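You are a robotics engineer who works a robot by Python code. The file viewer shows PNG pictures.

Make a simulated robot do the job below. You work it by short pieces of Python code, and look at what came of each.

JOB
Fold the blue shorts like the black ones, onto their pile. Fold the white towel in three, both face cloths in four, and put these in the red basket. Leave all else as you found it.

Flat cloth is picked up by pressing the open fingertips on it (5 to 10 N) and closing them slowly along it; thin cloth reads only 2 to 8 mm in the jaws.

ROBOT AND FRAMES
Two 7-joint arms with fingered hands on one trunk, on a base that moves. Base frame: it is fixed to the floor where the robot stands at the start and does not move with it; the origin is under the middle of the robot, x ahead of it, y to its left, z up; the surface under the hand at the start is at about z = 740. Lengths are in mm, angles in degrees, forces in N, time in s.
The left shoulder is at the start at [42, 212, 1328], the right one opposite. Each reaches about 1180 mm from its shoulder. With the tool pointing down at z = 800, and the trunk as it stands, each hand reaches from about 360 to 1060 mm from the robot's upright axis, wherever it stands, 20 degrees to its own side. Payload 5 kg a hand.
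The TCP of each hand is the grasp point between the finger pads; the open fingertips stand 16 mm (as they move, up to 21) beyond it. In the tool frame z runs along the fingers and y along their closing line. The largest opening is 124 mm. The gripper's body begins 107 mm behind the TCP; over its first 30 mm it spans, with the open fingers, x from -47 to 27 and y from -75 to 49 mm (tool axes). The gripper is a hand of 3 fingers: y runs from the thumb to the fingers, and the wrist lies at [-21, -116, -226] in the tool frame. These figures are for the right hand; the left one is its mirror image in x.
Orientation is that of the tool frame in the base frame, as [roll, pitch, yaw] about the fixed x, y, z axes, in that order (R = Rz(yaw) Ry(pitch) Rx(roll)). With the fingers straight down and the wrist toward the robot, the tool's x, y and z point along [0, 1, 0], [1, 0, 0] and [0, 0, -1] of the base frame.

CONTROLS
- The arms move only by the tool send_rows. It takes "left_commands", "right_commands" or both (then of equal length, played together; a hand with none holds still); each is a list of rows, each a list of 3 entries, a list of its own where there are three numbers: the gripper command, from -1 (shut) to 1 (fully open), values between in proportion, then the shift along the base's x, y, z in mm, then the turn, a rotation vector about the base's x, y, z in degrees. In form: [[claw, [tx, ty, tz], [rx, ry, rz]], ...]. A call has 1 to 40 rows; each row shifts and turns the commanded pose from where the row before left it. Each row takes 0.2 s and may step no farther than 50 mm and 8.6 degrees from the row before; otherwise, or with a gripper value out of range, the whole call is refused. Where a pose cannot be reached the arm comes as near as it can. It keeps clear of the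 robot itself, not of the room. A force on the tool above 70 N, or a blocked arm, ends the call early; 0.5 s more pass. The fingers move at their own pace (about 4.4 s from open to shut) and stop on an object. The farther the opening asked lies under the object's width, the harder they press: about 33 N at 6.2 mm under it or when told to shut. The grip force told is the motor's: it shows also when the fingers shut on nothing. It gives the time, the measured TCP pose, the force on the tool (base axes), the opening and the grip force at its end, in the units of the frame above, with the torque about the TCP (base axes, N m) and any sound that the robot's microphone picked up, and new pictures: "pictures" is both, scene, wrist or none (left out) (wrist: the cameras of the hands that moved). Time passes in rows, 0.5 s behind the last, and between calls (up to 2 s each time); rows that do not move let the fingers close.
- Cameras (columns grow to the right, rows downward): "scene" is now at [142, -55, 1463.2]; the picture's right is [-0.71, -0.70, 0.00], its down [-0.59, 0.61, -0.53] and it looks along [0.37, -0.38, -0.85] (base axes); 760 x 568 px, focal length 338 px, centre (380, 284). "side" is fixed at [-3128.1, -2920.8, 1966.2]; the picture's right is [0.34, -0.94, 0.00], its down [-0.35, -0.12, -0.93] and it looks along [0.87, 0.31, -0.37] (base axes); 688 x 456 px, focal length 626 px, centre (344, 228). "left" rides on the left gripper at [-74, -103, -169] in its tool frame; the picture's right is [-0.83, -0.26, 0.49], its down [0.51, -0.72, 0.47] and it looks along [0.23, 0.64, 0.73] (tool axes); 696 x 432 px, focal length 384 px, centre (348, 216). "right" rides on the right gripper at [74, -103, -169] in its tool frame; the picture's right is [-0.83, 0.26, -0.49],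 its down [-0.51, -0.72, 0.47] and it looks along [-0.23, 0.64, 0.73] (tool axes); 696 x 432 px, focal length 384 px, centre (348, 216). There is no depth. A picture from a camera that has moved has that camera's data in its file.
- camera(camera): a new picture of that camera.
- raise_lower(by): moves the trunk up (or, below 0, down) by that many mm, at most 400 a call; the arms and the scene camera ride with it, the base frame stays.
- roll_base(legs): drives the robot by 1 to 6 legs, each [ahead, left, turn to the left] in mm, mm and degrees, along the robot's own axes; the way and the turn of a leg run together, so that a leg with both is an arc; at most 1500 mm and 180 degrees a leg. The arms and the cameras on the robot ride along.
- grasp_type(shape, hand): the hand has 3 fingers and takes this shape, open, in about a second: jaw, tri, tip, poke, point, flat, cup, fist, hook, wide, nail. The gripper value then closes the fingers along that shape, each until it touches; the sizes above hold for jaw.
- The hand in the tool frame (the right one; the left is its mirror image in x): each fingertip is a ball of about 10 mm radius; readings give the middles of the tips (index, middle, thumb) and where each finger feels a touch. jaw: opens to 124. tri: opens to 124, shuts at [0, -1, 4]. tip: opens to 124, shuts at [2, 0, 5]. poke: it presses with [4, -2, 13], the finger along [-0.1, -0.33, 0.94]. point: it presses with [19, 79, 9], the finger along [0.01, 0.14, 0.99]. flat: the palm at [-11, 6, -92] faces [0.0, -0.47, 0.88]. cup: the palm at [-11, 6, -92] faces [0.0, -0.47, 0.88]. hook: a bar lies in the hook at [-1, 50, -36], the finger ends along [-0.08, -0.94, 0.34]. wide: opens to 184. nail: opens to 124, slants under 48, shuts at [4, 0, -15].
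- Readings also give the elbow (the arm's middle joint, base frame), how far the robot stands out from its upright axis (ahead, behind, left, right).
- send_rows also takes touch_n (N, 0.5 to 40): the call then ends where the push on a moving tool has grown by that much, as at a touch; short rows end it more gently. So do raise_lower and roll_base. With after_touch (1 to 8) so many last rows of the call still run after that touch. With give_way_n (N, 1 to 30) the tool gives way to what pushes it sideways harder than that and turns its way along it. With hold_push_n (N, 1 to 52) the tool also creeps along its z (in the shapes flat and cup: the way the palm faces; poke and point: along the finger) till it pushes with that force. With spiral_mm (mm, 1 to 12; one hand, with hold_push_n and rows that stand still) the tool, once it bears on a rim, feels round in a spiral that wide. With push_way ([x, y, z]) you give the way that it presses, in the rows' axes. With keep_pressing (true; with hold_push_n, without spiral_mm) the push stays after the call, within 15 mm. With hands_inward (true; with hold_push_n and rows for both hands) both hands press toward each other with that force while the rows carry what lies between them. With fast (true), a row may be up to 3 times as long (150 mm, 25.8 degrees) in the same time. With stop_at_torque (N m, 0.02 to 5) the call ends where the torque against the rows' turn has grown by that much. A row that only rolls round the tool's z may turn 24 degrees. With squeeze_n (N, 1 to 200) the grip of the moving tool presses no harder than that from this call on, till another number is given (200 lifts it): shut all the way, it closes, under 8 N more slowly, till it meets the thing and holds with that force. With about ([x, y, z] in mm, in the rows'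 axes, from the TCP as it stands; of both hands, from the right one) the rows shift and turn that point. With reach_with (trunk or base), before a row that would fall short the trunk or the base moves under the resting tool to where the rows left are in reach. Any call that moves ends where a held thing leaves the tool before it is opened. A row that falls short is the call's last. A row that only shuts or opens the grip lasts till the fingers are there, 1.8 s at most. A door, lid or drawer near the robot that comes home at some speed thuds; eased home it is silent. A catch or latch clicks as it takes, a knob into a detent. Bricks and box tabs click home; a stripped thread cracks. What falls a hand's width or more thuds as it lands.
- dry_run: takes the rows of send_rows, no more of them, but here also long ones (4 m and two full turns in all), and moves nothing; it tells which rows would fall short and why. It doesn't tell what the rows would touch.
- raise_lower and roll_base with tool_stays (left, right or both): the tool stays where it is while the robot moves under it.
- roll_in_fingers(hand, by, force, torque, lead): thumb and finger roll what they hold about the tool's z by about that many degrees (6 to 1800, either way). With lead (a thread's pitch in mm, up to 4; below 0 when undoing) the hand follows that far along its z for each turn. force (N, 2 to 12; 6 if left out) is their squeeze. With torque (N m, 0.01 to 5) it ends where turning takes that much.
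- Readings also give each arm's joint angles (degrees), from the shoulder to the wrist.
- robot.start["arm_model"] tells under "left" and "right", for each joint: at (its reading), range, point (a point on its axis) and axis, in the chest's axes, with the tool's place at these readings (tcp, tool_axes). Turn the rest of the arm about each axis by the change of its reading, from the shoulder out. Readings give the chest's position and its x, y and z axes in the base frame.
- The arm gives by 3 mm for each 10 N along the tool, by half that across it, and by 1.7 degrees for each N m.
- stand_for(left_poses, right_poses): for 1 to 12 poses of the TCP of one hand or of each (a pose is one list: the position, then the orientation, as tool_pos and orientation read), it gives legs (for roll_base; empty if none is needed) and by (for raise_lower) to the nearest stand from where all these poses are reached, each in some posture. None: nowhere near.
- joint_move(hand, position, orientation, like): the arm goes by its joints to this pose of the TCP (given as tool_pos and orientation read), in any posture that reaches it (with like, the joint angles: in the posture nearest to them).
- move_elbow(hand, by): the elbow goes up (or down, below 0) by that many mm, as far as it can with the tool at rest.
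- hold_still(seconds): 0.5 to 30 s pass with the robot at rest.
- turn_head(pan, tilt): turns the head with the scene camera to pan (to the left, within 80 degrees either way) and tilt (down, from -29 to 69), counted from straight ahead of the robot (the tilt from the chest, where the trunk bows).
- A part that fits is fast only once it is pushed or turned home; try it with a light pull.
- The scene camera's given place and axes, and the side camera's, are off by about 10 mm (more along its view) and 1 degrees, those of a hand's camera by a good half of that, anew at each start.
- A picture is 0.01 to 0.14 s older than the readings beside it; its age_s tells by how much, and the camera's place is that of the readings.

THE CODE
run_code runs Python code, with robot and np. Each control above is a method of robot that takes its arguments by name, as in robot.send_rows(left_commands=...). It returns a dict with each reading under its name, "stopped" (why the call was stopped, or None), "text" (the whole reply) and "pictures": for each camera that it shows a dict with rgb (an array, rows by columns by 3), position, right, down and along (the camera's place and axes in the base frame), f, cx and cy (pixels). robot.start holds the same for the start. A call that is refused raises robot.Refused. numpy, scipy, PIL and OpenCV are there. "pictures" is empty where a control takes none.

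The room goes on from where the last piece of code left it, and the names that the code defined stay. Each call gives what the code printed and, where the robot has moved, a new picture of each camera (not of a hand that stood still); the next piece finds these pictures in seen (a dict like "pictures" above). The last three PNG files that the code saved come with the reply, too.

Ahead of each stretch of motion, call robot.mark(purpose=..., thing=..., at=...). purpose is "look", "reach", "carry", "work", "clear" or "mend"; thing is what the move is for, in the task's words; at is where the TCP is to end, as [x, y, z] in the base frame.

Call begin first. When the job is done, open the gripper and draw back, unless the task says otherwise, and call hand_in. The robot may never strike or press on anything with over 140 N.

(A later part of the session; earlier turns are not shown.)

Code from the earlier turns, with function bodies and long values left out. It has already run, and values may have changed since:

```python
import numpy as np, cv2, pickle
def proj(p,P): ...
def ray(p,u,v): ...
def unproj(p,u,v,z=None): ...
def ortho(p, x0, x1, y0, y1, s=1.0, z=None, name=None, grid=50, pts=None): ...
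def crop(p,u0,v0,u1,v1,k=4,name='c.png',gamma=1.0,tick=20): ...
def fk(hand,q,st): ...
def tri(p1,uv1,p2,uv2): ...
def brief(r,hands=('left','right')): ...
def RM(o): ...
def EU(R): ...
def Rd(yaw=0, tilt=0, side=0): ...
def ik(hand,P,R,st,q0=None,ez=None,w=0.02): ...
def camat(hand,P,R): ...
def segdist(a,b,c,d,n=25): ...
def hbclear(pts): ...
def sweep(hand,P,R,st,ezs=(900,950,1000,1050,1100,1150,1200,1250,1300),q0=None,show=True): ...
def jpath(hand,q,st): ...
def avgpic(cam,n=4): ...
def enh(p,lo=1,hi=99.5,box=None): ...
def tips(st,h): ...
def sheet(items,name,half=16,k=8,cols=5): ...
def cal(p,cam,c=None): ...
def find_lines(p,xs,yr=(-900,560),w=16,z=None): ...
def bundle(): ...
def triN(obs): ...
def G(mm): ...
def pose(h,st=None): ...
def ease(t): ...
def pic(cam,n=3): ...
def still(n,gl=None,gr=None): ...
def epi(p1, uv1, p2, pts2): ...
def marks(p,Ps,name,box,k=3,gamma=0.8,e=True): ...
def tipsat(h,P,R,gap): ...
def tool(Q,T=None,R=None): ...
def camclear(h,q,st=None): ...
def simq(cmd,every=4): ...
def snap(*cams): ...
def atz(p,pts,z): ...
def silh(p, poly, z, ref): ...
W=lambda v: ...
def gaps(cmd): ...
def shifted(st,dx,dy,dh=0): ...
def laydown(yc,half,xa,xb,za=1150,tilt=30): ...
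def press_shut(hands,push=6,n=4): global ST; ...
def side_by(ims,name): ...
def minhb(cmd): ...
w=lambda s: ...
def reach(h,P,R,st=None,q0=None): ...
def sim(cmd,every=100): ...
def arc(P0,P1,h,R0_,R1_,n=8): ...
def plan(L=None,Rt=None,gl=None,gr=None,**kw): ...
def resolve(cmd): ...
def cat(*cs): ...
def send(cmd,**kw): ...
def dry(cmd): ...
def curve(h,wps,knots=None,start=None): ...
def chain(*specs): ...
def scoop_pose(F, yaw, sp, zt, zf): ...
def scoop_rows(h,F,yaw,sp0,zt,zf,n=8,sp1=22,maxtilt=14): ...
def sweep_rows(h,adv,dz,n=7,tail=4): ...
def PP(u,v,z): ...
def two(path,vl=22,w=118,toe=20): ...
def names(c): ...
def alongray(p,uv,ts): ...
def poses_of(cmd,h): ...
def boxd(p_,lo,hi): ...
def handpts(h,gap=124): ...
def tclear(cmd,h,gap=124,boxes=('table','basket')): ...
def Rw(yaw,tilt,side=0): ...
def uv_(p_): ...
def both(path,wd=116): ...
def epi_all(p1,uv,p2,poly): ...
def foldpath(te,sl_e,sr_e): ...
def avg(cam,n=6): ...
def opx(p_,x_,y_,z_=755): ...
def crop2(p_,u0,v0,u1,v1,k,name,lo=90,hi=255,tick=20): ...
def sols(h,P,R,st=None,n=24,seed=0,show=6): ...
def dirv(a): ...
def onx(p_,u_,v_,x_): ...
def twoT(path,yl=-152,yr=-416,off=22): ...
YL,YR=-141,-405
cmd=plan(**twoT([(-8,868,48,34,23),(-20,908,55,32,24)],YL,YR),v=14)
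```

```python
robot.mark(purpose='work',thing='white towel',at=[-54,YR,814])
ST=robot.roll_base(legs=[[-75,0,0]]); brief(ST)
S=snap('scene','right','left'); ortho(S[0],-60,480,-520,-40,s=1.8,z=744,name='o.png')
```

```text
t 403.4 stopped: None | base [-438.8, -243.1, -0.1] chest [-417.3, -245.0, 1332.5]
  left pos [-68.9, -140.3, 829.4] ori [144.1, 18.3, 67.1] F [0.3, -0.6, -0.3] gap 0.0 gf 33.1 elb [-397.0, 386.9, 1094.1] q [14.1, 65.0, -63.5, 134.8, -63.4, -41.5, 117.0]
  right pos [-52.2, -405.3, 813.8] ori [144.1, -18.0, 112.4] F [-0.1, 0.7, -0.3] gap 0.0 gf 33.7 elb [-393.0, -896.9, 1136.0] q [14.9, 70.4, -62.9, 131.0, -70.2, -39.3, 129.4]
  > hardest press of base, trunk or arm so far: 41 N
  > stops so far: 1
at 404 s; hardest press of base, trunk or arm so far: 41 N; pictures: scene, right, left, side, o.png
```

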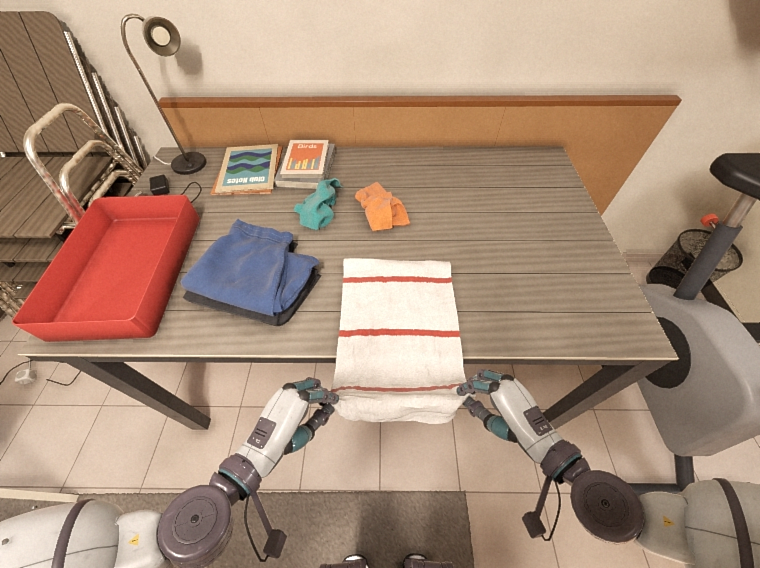

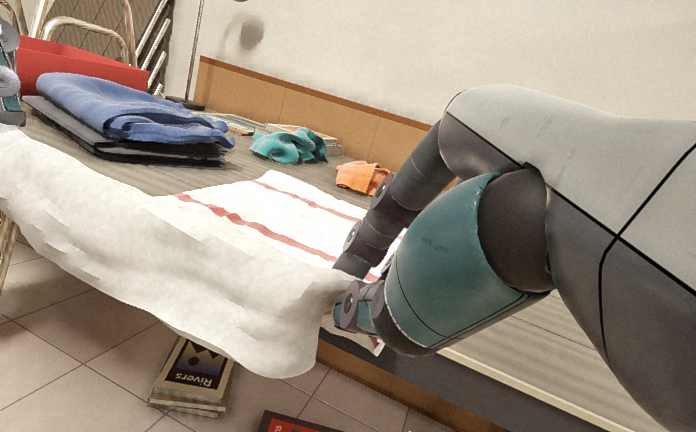

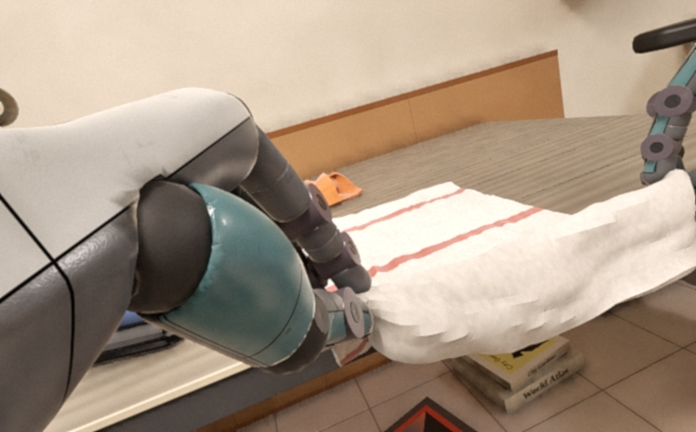

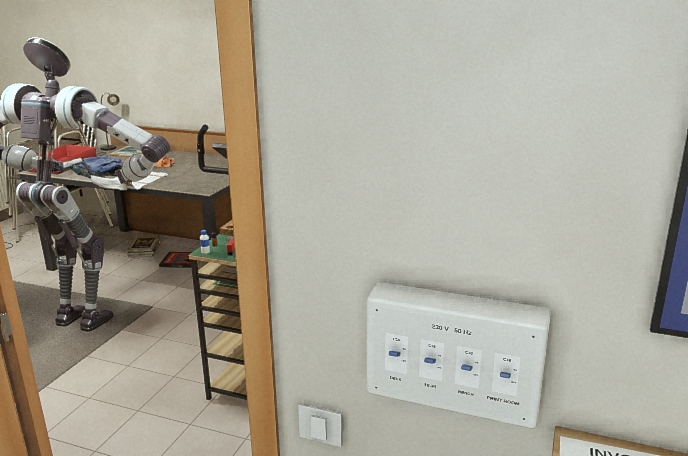

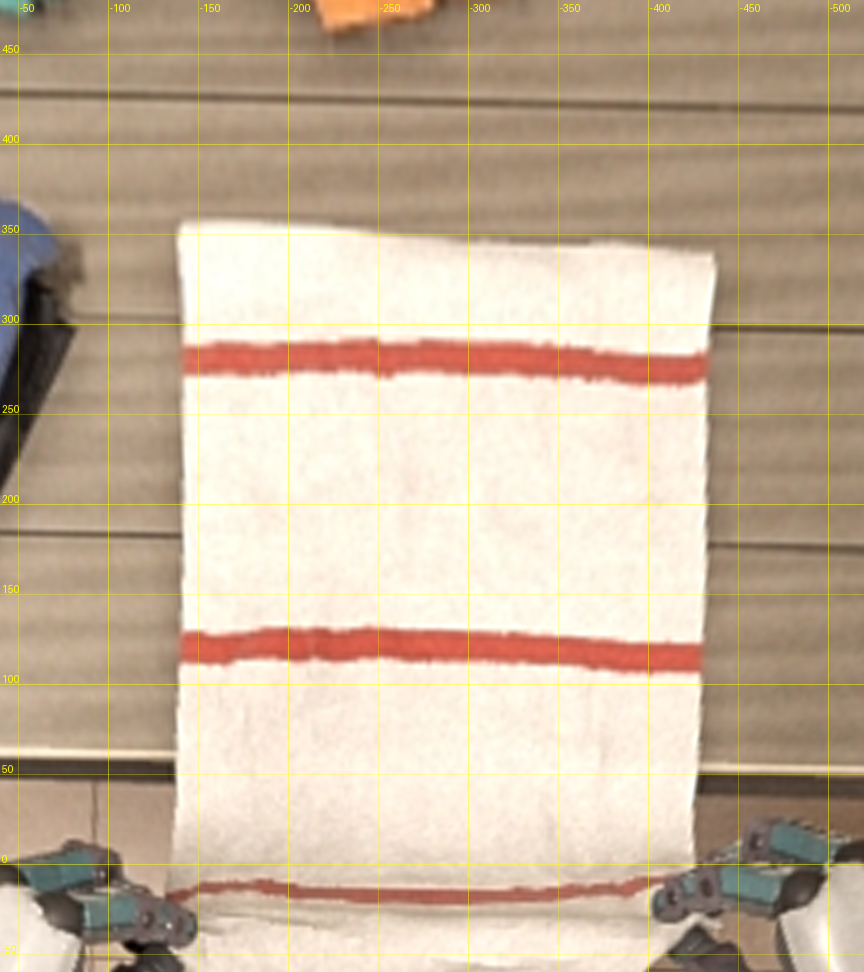

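```python
path=[(-25,878,55,22,26),(48,893,90,2,30),(108,850,130,-22,34),(143,780,170,-38,36)]
cmd=plan(**twoT(path,YL-2,YR-2),v=22)
if sim(cmd,5):
    tclear(cmd,'left',0); tclear(cmd,'right',0)
    robot.mark(purpose='work',thing='white towel',at=[121,YR,776])
    send(cmd)
    S=snap('scene','right','left'); ortho(S[0],-40,400,-520,-40,s=1.8,z=755,name='o.png')
```

```text
left 4 [ -21. -143.  879.] [ 32.  69. -66. 140. -24. -39. 101.] elb [-335.  401. 1134.]
   right 4 [ -10. -407.  861.] [ 30.  76. -65. 136. -32. -30. 113.] elb [-351. -912. 1182.]
   left 9 [  66. -143.  889.] [ 62.  65. -74. 129.  40. -41.  76.] elb [-228.  385. 1163.]
   right 9 [  61. -407.  867.] [ 65.  71. -82. 127.  43. -31.  72.] elb [-257. -899. 1204.]
   left 14 [ 125. -143.  823.] [ 69.  53. -78. 106.  77. -51.  57.] elb [-148.  329. 1136.]
   right 14 [ 107. -407.  811.] [ 73.  60. -85. 107.  83. -45.  50.] elb [-173. -852. 1173.]
   left 18 [ 143. -143.  780.] [ 69.  48. -78.  95.  85. -56.  51.] elb [-123.  297. 1114.]
   right 18 [ 121. -407.  776.] [ 73.  54. -85.  97.  91. -51.  46.] elb [-145. -825. 1151.]
  rows 19 {'err': 0, 'hb': 173, 'arms': 217, 'cam': 42, 'low': 125}
  clear left [(('table', 'middle'), (16, 18)), (('table', 'index'), (27, 18)), (('table', 'fingmid'), (30, 18)), (('table', 'thumb'), (36, 18)), (('table', 'body'), (71, 18))]
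  clear right [(('table', 'middle'), (12, 18)), (('table', 'index'), (24, 18)), (('table', 'fingmid'), (26, 18)), (('table', 'thumb'), (32, 18)), (('table', 'body'), (67, 18))]
t 408.0 stopped: None | base [-439.1, -243.1, -0.1] chest [-419.1, -245.0, 1332.6]
  left pos [141.4, -144.0, 780.4] ori [-136.1, 27.9, 103.8] F [0.1, -0.4, 0.3] gap 0.0 gf 33.0 elb [-122.9, 296.9, 1115.9] q [69.3, 47.8, -78.8, 95.1, 85.8, -55.1, 50.6]
  right pos [119.8, -406.1, 776.9] ori [-136.4, -28.0, 75.8] F [0.0, 1.8, 0.3] gap 0.0 gf 33.1 elb [-145.9, -824.9, 1154.9] q [73.2, 54.5, -86.3, 97.3, 91.5, -49.9, 45.8]
  > left joints allow a turn about the tool's z of: [140.0, -160.0]
  > right joints allow a turn about the tool's z of: [170.0, -140.0]
  > hardest press of base, trunk or arm so far: 41 N
  > stops so far: 1
at 408 s; hardest press of base, trunk or arm so far: 41 N; pictures: scene, right, left, side, o.png
```

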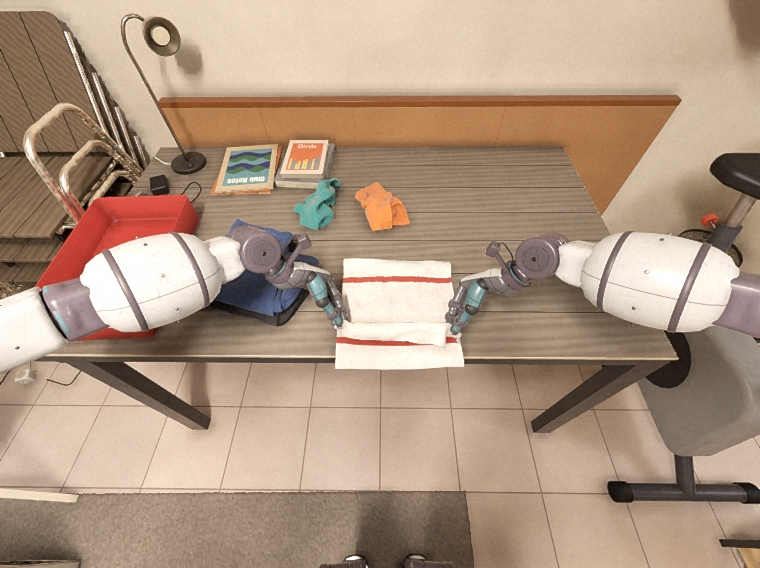

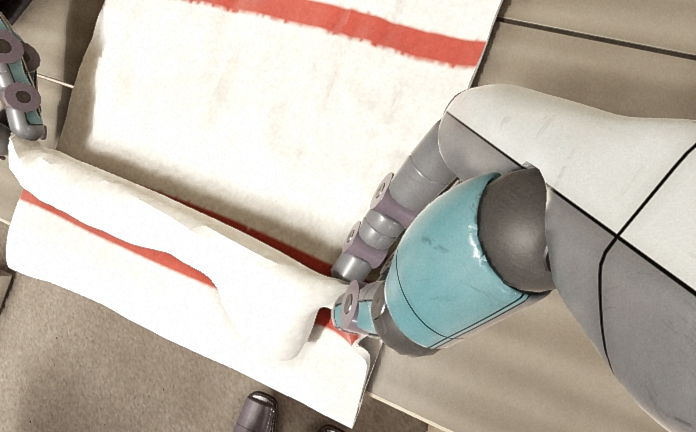

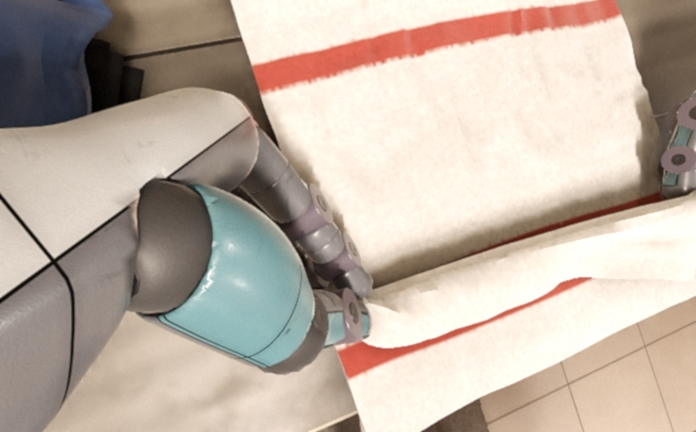

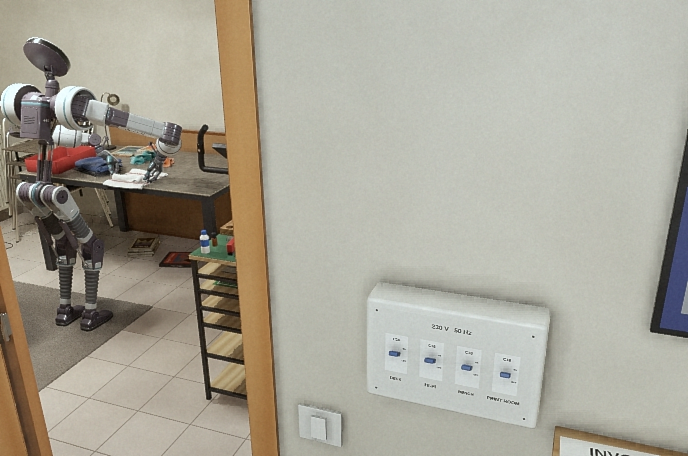

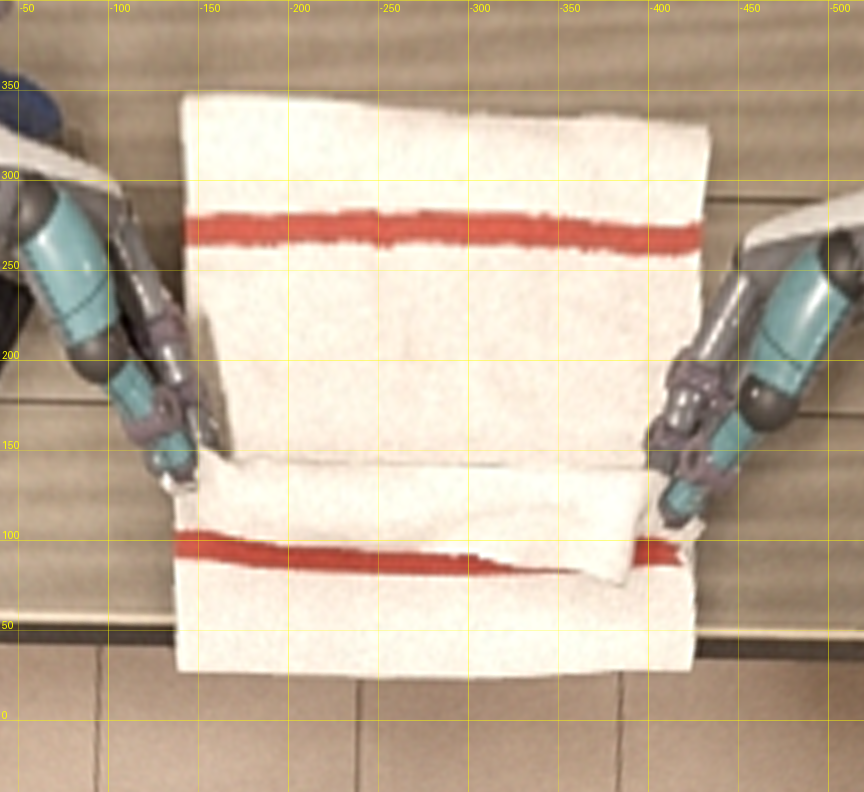

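```python
pL,rL=pose('left'); pR,rR=pose('right')
cmd=chain(dict(L=[(pL+[0,0,2],rL)],Rt=[(pR+[0,0,3],rR)],gl=G(30),gr=G(30),v=1,tail=2),
          dict(L=[(pL+[24,20,10],rL),(pL+[36,34,45],Rw(-10,-28,-32))],Rt=[(pR+[26,-20,12],rR),(pR+[46,-34,48],Rw(10,-28,32))],v=18))
robot.mark(purpose='clear',thing='white towel',at=[float(x) for x in pR+[46,-34,48]])
send(cmd)
S=snap('scene','right','left'); ortho(S[0],-40,400,-520,-40,s=1.8,z=755,name='o.png')
```

```text
t 411.7 stopped: None | base [-439.0, -243.1, -0.1] chest [-418.7, -245.0, 1332.1]
  left pos [178.2, -109.2, 825.6] ori [-148.0, 27.6, 96.8] F [-0.2, 0.7, -0.3] gap 31.1 gf 0.0 elb [-131.1, 321.8, 1147.1] q [72.7, 52.0, -77.9, 99.1, 80.8, -52.9, 49.3]
  right pos [166.4, -441.5, 825.0] ori [-147.8, -27.3, 83.6] F [-0.5, 0.2, -0.1] gap 30.0 gf 0.2 elb [-151.9, -842.1, 1184.1] q [77.3, 57.7, -84.8, 99.1, 87.9, -49.3, 42.5]
  > left joints allow a turn about the tool's z of: [180.0, -170.0]
  > right joints allow a turn about the tool's z of: [160.0, -180.0]
  > hardest press of base, trunk or arm so far: 41 N
  > stops so far: 1
at 412 s; hardest press of base, trunk or arm so far: 41 N; pictures: scene, right, left, side, o.png
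```

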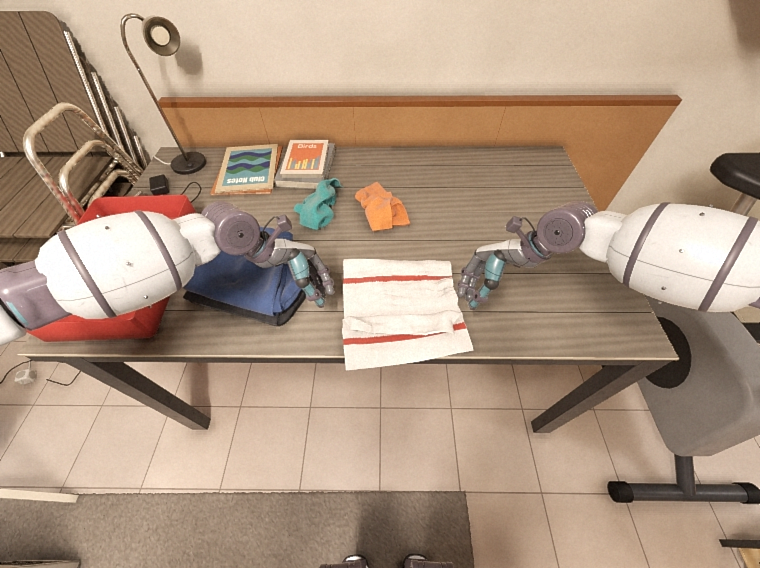

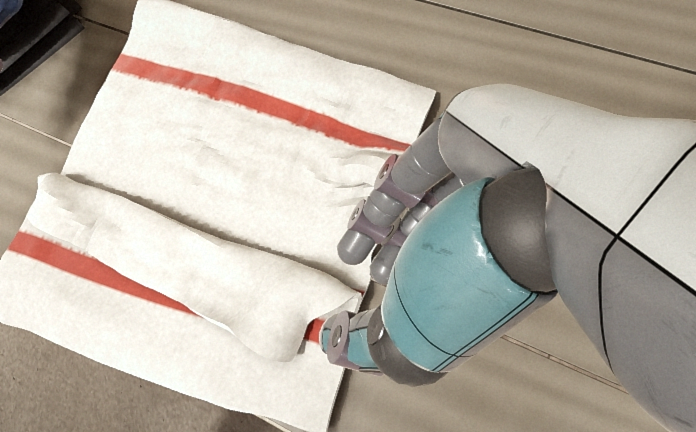

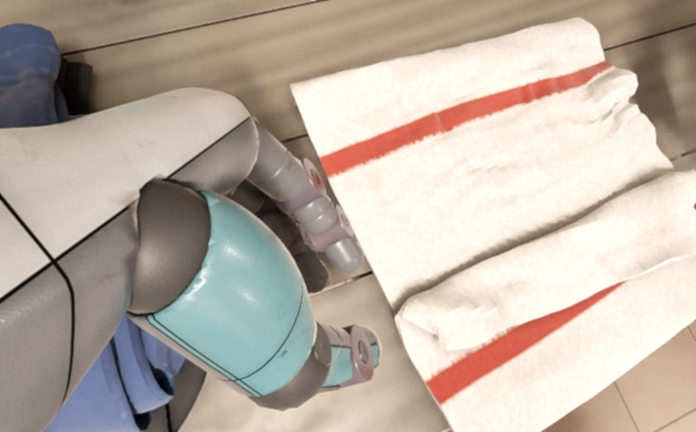

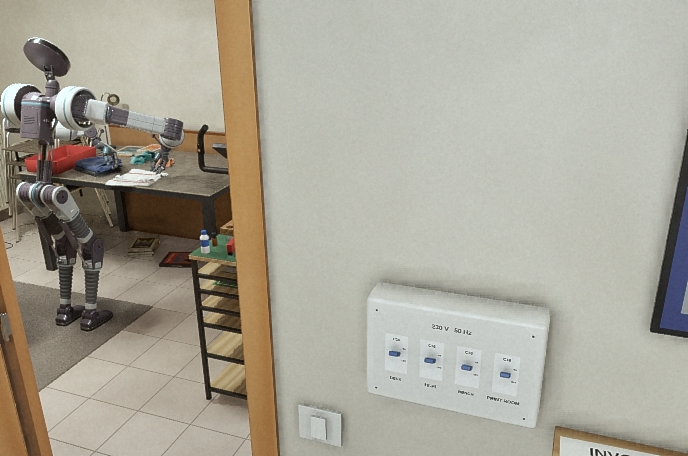

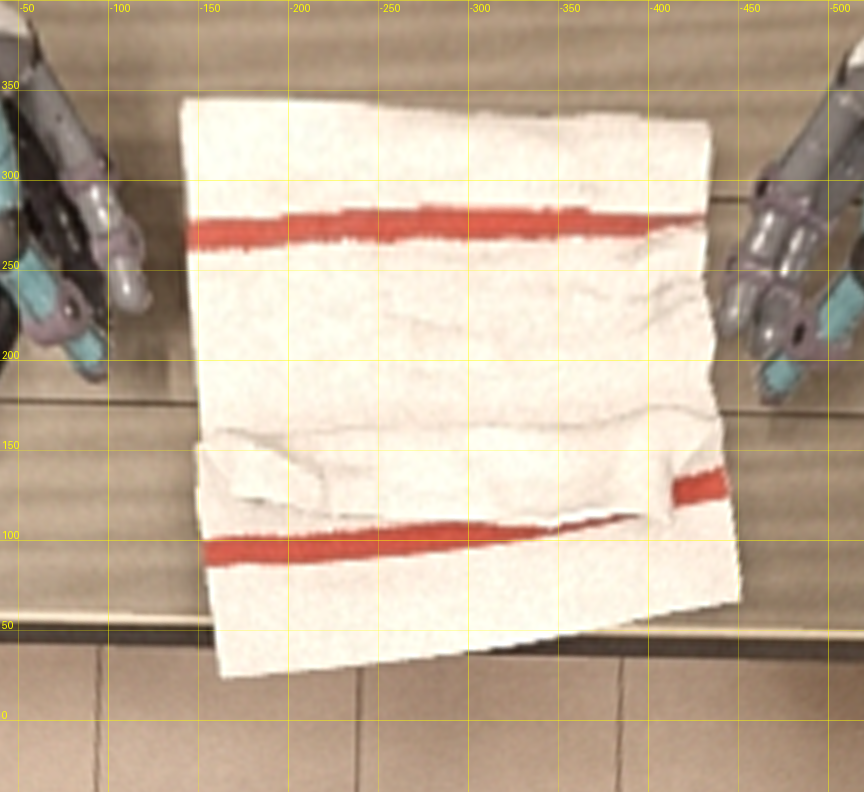

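```python
rr=pic('right',8); ll=pic('left',8); ss=pic('scene',8)
crop2(rr,0,150,380,432,3,'r.png',lo=130,hi=255)
crop2(ll,380,140,696,432,3,'l.png',lo=130,hi=255)
crop2(ss,335,250,480,375,7,'c.png',lo=150,hi=255,tick=10)
```

```text
at 412 s; hardest press of base, trunk or arm so far: 41 N; pictures: r.png, l.png, c.png
```

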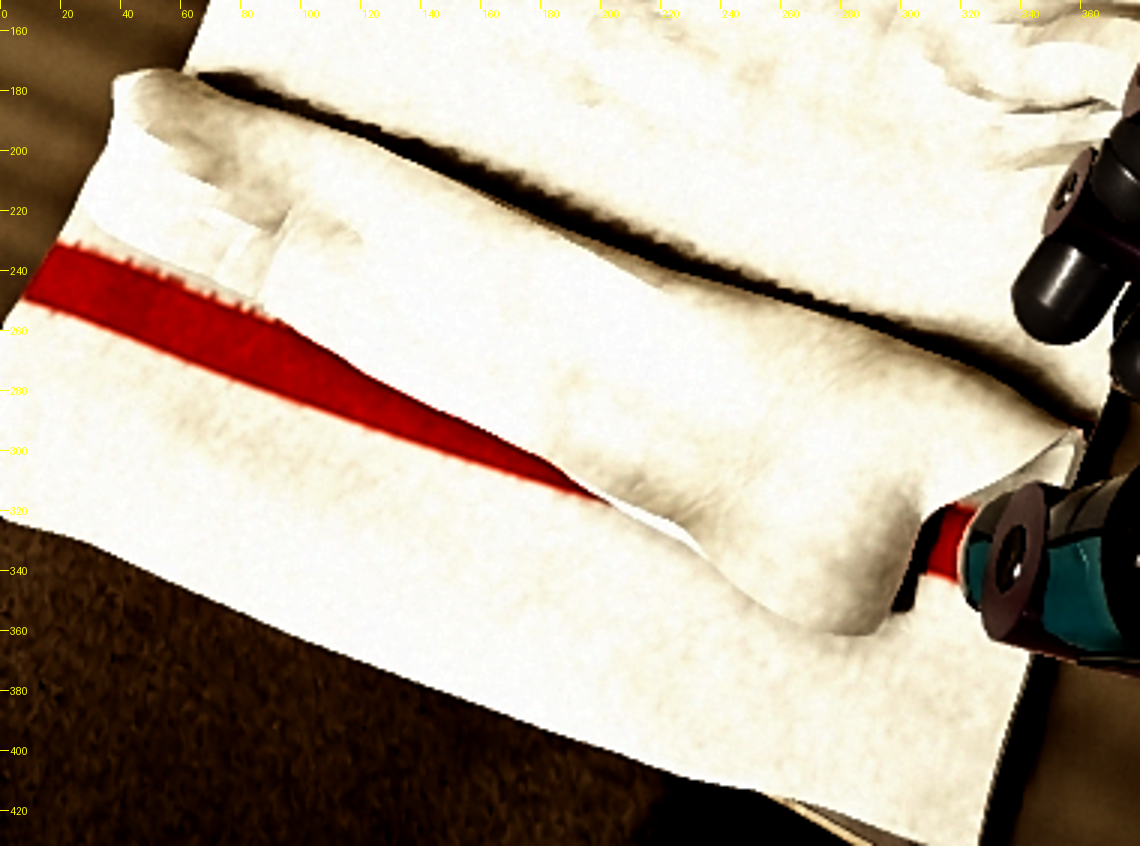

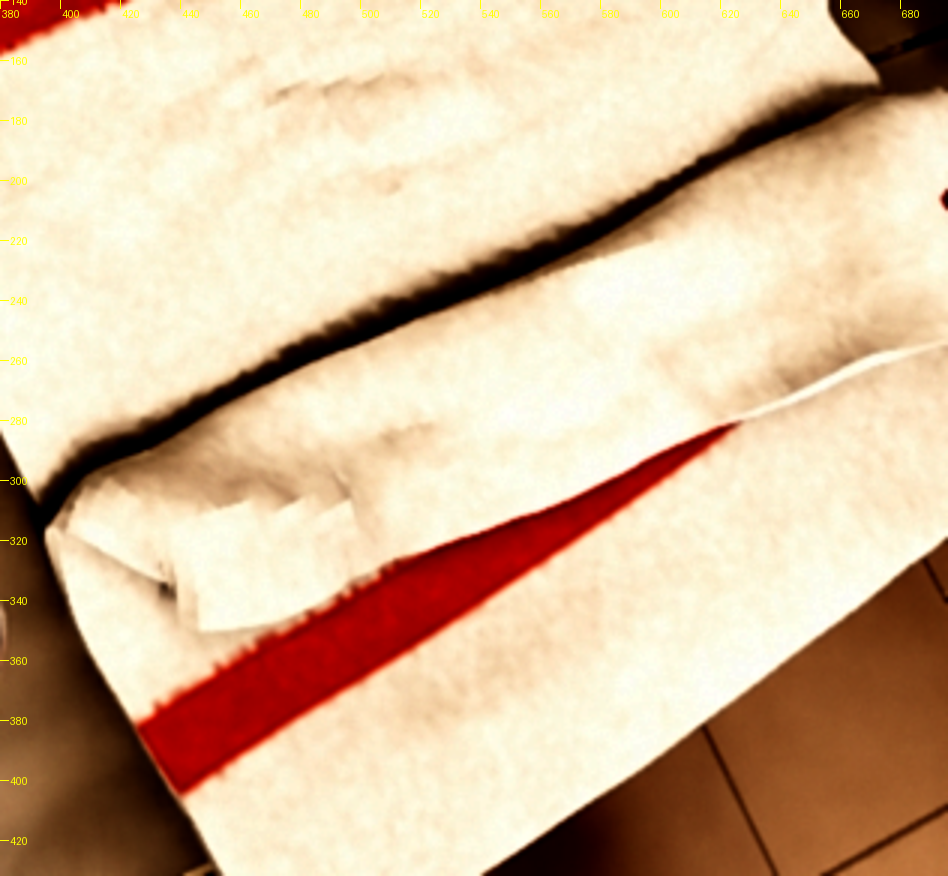

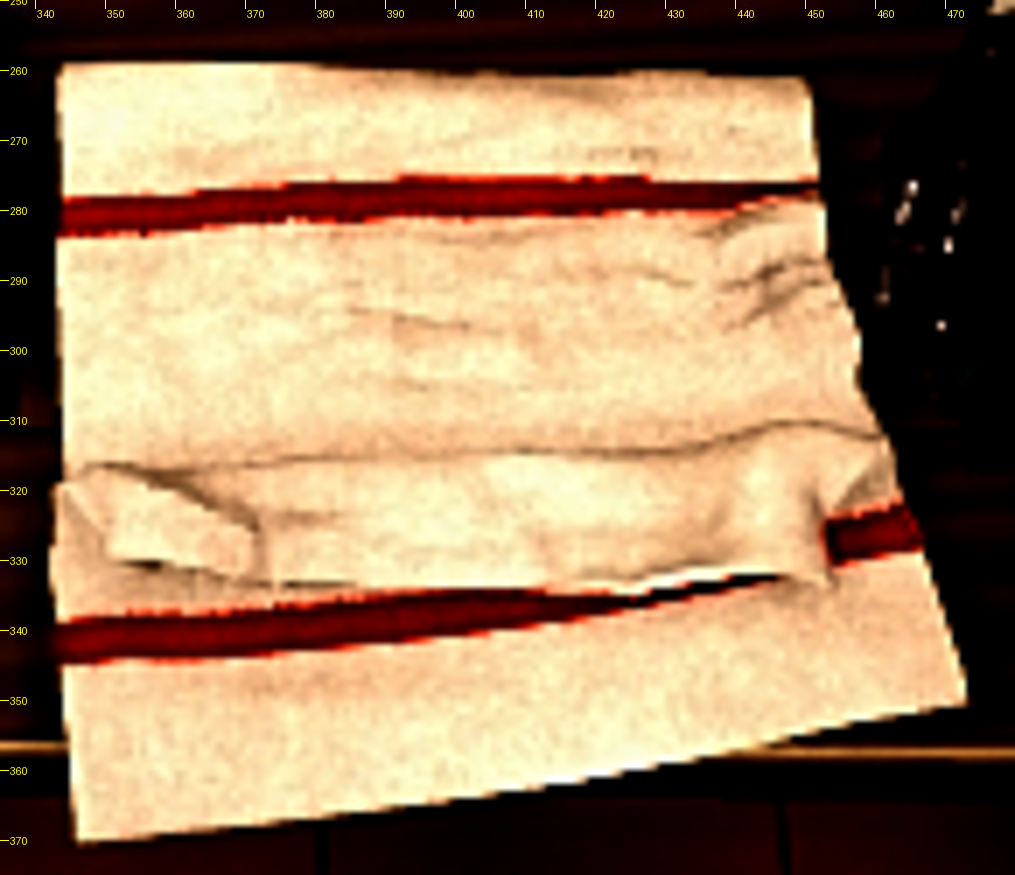

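```python
print('Lc',triN([(ll,(446,350)),(ss,(350.3,330))]))
print('stripeL',triN([(ll,(425,382)),(ss,(342.7,338.3)),(rr,(19,230))]))
print('foldL',triN([(ll,(395,317)),(ss,(342.5,319)),(rr,(38,176))]))
print('foldR',triN([(ss,(461.5,312)),(rr,(359,293))]))
print('Rc',triN([(ss,(453.7,334)),(rr,(300,354))]))
poly=[(350.3,330),(360,331),(372,333.5),(385,333.5),(405,334),(418,334.5),(428,333.5),(437,332.5),(447,332),(453,334)]
for uv in [(100,261),(140,285),(180,302),(205,317),(228,327),(250,350),(275,361)]:
    print(uv,[(np.round(b[2]).tolist(),np.round(b[3]).tolist()) for b in epi_all(rr,uv,ss,poly)])
polyL=[(446,350),(480,345),(510,327),(570,306),(626,281),(670,259),(696,253)]
for uv in [(100,261),(140,285),(180,302),(205,317),(228,327)]:
    print(uv,[(np.round(b[2]).tolist(),np.round(b[3]).tolist()) for b in epi_all(rr,uv,ll,polyL)])
```

```text
Lc (array([ 117.4, -170.4,  767.2]), [[-0.6, 0.9], [0.3, -0.2]])
stripeL (array([ 101.6, -151.1,  758.1]), [[0.9, 1.5], [-0.3, -0.5], [1.7, 0.4]])
foldL (array([ 149.3, -148. ,  765.5]), [[2.2, 2.1], [-0.7, -0.5], [2.6, -0.1]])
foldR (array([ 164.4, -436.1,  764.3]), [[-0.6, -0.4], [1.3, 2.0]])
Rc (array([ 109.9, -412.1,  754. ]), [[-0.2, -0.1], [0.5, 0.8]])
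(100, 261) [([109.0, -238.0, 764.0], [380.0, 333.0])]
(140, 285) [([106.0, -280.0, 765.0], [398.0, 334.0])]
(180, 302) [([107.0, -314.0, 760.0], [412.0, 334.0])]
(205, 317) [([106.0, -338.0, 762.0], [423.0, 334.0])]
(228, 327) [([107.0, -358.0, 764.0], [431.0, 333.0])]
(250, 350) [([103.0, -384.0, 776.0], [443.0, 332.0])]
(275, 361) [([103.0, -401.0, 772.0], [451.0, 333.0])]
(100, 261) [([114.0, -259.0, 788.0], [570.0, 306.0]), ([125.0, -306.0, 844.0], [693.0, 254.0])]
(140, 285) [([105.0, -278.0, 761.0], [571.0, 308.0]), ([120.0, -325.0, 829.0], [696.0, 254.0])]
(180, 302) [([113.0, -329.0, 788.0], [649.0, 270.0]), ([116.0, -339.0, 805.0], [678.0, 257.0])]
(205, 317) [([106.0, -338.0, 763.0], [633.0, 277.0]), ([113.0, -354.0, 796.0], [683.0, 256.0])]
(228, 327) [([109.0, -362.0, 773.0], [665.0, 261.0]), ([110.0, -363.0, 778.0], [672.0, 259.0])]
at 412 s; hardest press of base, trunk or arm so far: 41 N; pictures: none, as the robot has not moved
```

```python
RL_=Rw(-18,15,0); RR_=Rw(16,15,0)
gL=np.array([121,-194,775.5]); gR=np.array([113,-384,777.5])
print(np.round(tipsat('left',gL,RL_,29),1)); print(np.round(tipsat('right',gR,RR_,32),1))
cmd=plan(L=[((135,-165,835),Rw(-15,0,-12)),(gL+[-1,0,25],RL_),(gL,RL_)],Rt=[((130,-405,838),Rw(14,0,12)),(gR+[-1,0,25],RR_),(gR,RR_)],gl=G(29),gr=G(32),v=20)
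if sim(cmd,50):
    robot.mark(purpose='mend',thing='white towel',at=[float(x) for x in gR])
    send(cmd)
    S0=snap('right','left')
    side_by([crop2(S0[0],220,200,450,432,3,'a.png',lo=60),crop2(S0[1],260,200,490,432,3,'a.png',lo=60)],'a.png')
```

```text
[[ 141.7 -210.2  778. ]
 [ 149.7 -186.5  777. ]
 [  99.2 -186.9  766.3]]
[[ 135.7 -368.1  780.4]
 [ 142.8 -392.1  779.4]
 [  89.6 -390.7  767.9]]
   left 10 [ 121. -194.  776.] [ 56.  47. -82. 120.  -6. -59.  75.] elb [-175.  290. 1051.]
   right 10 [ 113. -384.  778.] [ 56.  57. -83. 123.  -7. -53.  79.] elb [-215. -838. 1100.]
  rows 11 {'err': 0, 'hb': 169, 'arms': 96, 'cam': 44, 'low': 167}
t 414.4 stopped: None | base [-439.0, -243.1, -0.1] chest [-419.4, -245.1, 1332.9]
  left pos [120.6, -194.5, 775.7] ori [165.1, 0.1, 71.8] F [-0.4, -0.1, -0.1] gap 28.9 gf 0.0 elb [-171.0, 289.8, 1057.1] q [57.3, 46.7, -83.4, 120.0, -5.4, -58.5, 75.5]
  right pos [112.5, -382.9, 777.6] ori [165.2, -0.1, 106.2] F [-0.1, 0.4, 0.0] gap 31.1 gf 0.0 elb [-208.9, -838.0, 1107.1] q [58.1, 56.8, -85.2, 122.4, -6.8, -52.6, 80.0]
  > left joints allow a turn about the tool's z of: [80.0, -130.0]
  > right joints allow a turn about the tool's z of: [90.0, -70.0]
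  > hardest press of base, trunk or arm so far: 41 N
  > stops so far: 1
at 414 s; hardest press of base, trunk or arm so far: 41 N; pictures: scene, right, left, side, a.png
```

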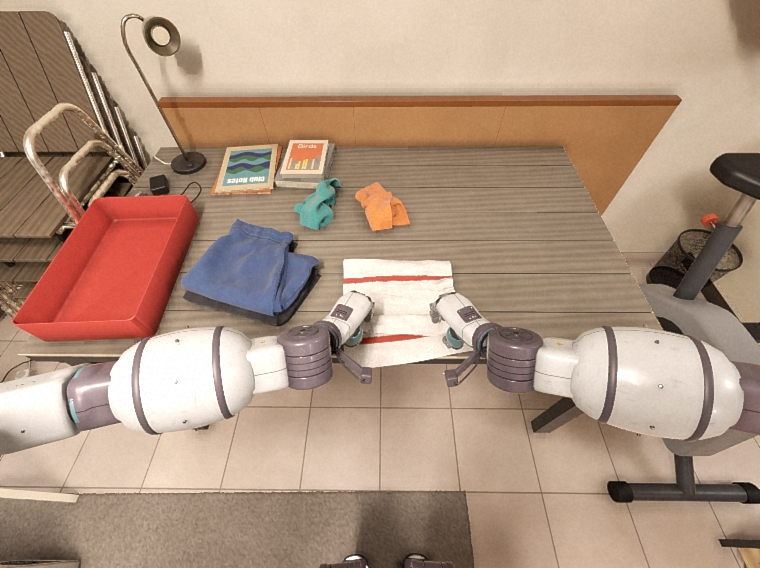

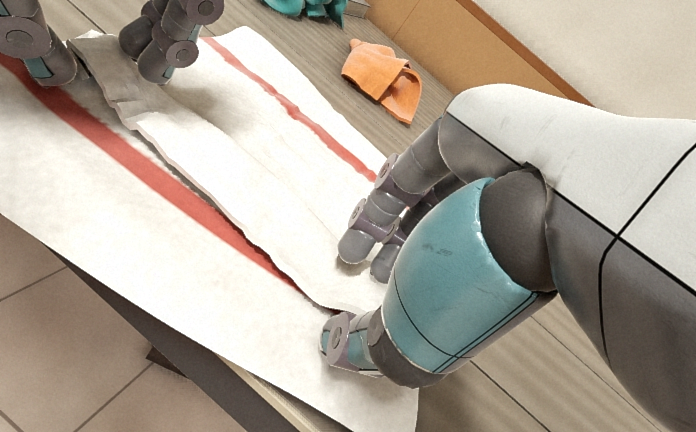

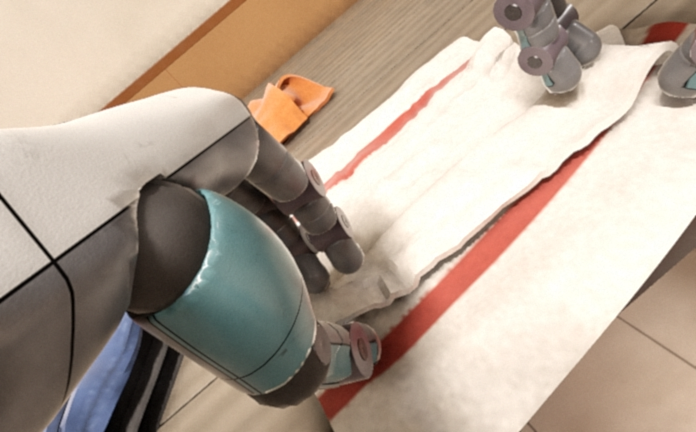

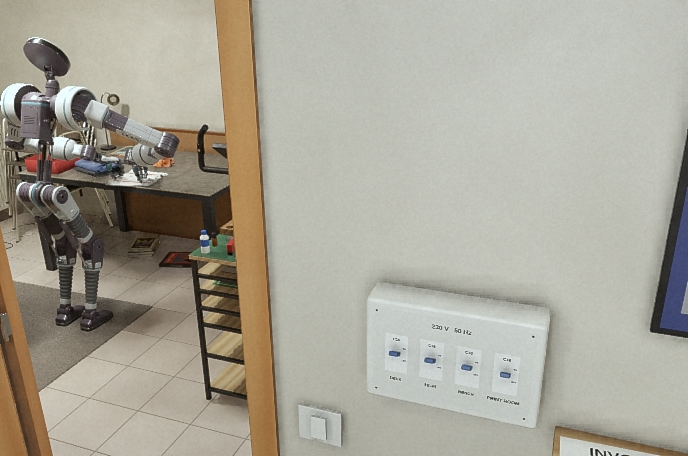

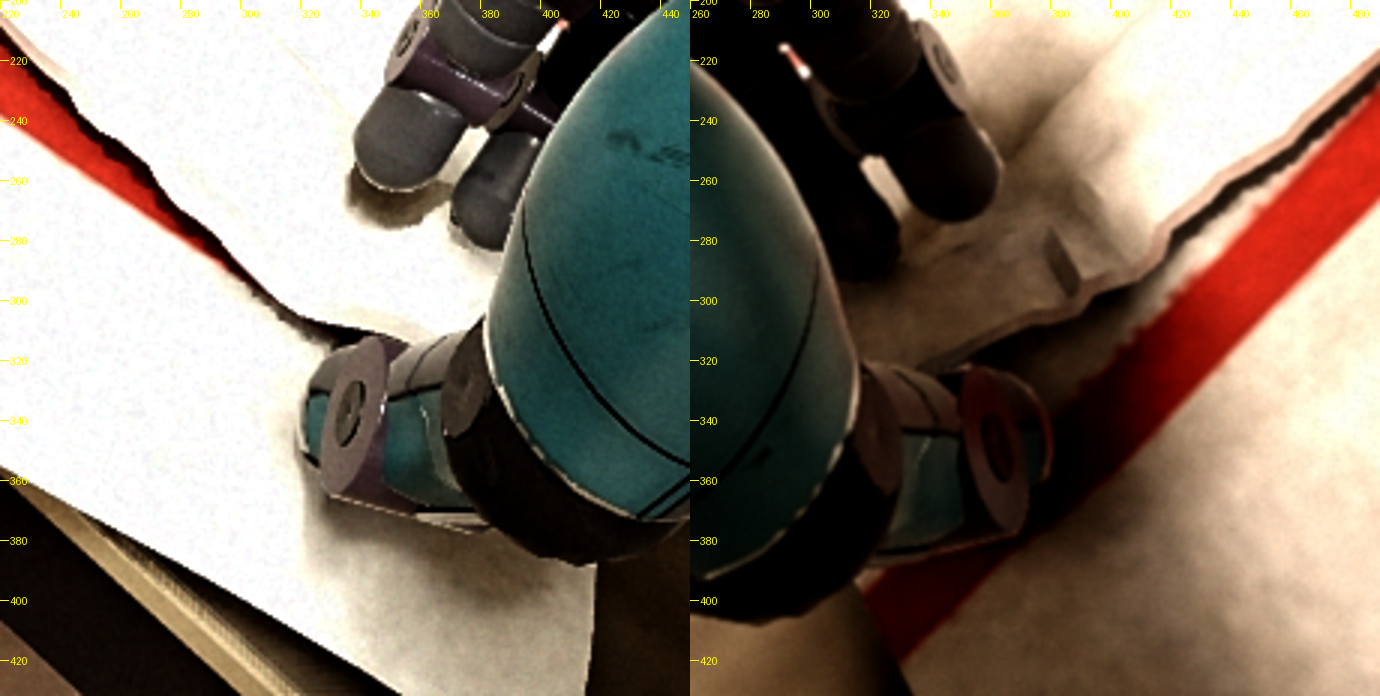

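```python
cmd=chain(dict(L=[(gL+[1,0,-4],Rw(-18,11,0))],Rt=[(gR+[2,0,-6],Rw(16,9,0))],v=3),dict(L=[(gL+[3,0,-4],Rw(-18,11,0))],Rt=[(gR+[4,1,-5],Rw(16,9,0))],gl=-1,gr=-1,v=0.5,tail=2))
print(len(cmd['left_commands']))
robot.mark(purpose='mend',thing='white towel',at=[float(x) for x in gR])
send(cmd); print(ST['left_fingertips'],ST['right_fingertips'])
S0=snap('right','left')
pL,rL=pose('left'); pR,rR=pose('right')
cmd=plan(L=[(pL+[14,6,38],Rw(-16,4,-8))],Rt=[(pR+[18,-6,40],Rw(14,4,8))],v=14)
send(cmd)
S=snap('scene','right','left')
side_by([crop2(S0[0],220,200,450,432,3,'a.png',lo=60),crop2(S0[1],260,200,490,432,3,'a.png',lo=60)],'a.png')
```

```text
12
t 419.0 stopped: None | base [-439.0, -243.1, -0.1] chest [-419.5, -244.9, 1333.1]
  left pos [124.4, -193.6, 771.8] ori [169.0, -0.3, 72.2] F [-0.3, -0.2, -0.1] gap 0.0 gf 32.9 elb [-155.1, 285.1, 1064.1] q [59.9, 45.8, -84.5, 119.0, 0.6, -60.1, 73.6]
  right pos [117.5, -383.6, 772.2] ori [171.0, 0.0, 106.1] F [-0.1, 0.2, 0.6] gap 0.0 gf 33.2 elb [-191.0, -831.1, 1112.9] q [61.7, 55.6, -86.1, 120.9, 3.5, -53.9, 74.9]
  > left joints allow a turn about the tool's z of: [70.0, -80.0]
  > right joints allow a turn about the tool's z of: [80.0, -60.0]
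  > hardest press of base, trunk or arm so far: 41 N
  > stops so far: 1
[[-8.6, 5.0, 5.4], [11.5, 0.4, 3.5], [-0.8, -6.3, 4.0]] [[8.5, 3.4, 5.9], [-18.0, 0.3, 3.9], [-0.3, -6.4, 3.0]]
t 420.5 stopped: None | base [-439.0, -243.1, -0.1] chest [-419.1, -245.0, 1332.4]
  left pos [137.8, -187.8, 809.1] ori [176.1, 8.2, 73.3] F [0.2, 0.3, -0.4] gap 0.0 gf 16.9 elb [-142.0, 301.0, 1097.9] q [65.3, 48.5, -81.7, 119.0, 19.8, -55.8, 70.0]
  right pos [135.4, -388.8, 812.6] ori [176.0, -8.2, 104.5] F [-0.4, 0.2, -0.1] gap 0.0 gf 32.7 elb [-181.0, -845.1, 1149.9] q [68.3, 58.4, -85.5, 120.6, 20.7, -48.6, 71.9]
  > left joints allow a turn about the tool's z of: [50.0, -110.0]
  > right joints allow a turn about the tool's z of: [120.0, -40.0]
  > hardest press of base, trunk or arm so far: 41 N
  > stops so far: 1
at 421 s; hardest press of base, trunk or arm so far: 41 N; pictures: scene, right, left, side, a.png
```

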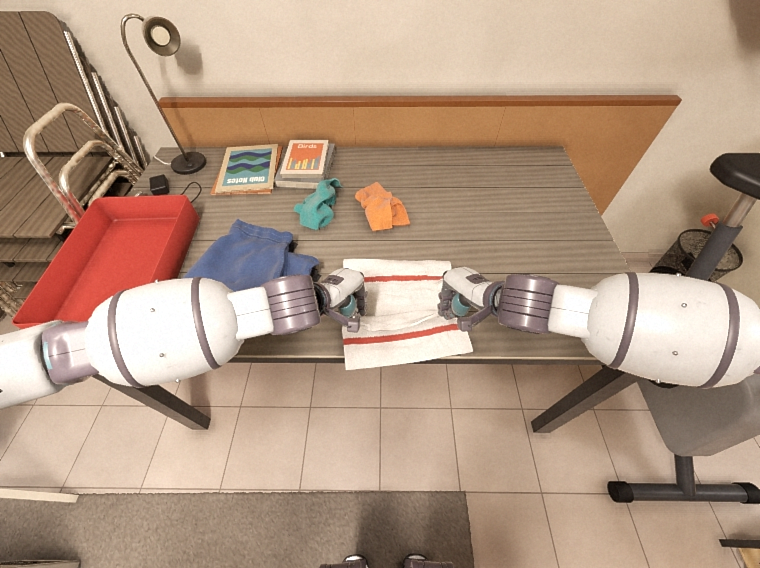

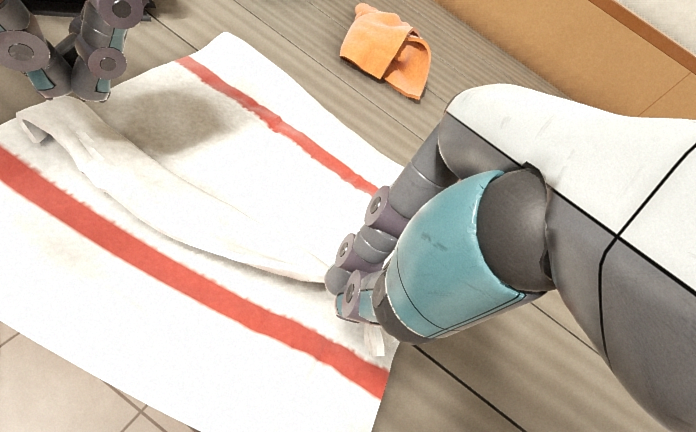

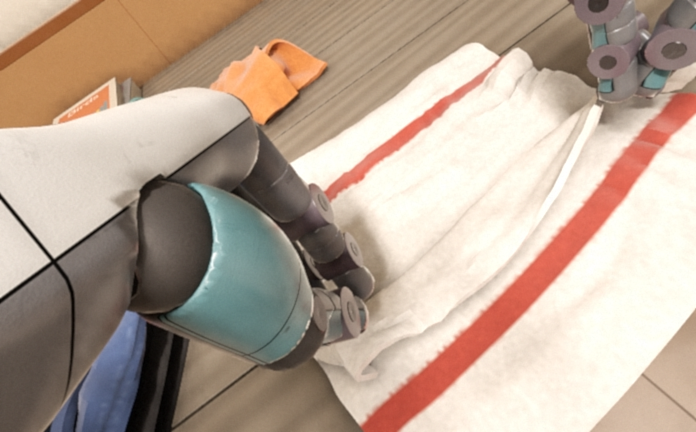

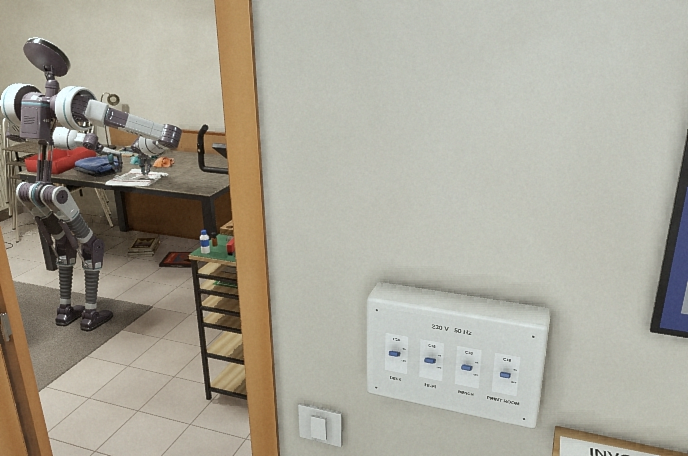

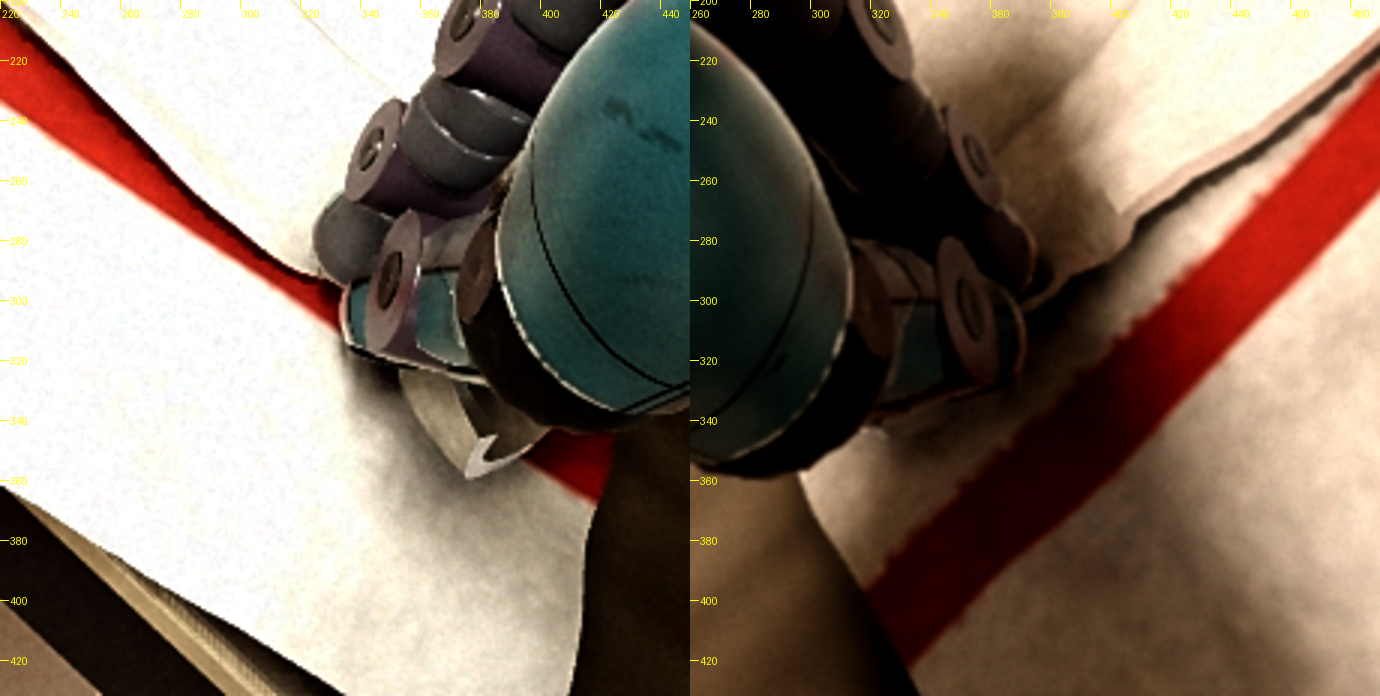

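```python
rr=pic('right',8); ll=pic('left',8)
crop2(rr,0,50,200,240,5,'r.png',lo=60,hi=255,tick=10)
crop2(ll,290,250,490,420,5,'l.png',lo=60,hi=255,tick=10)
print(ST['left_grasp_force'])
```

```text
16.9
at 421 s; hardest press of base, trunk or arm so far: 41 N; pictures: r.png, l.png
```

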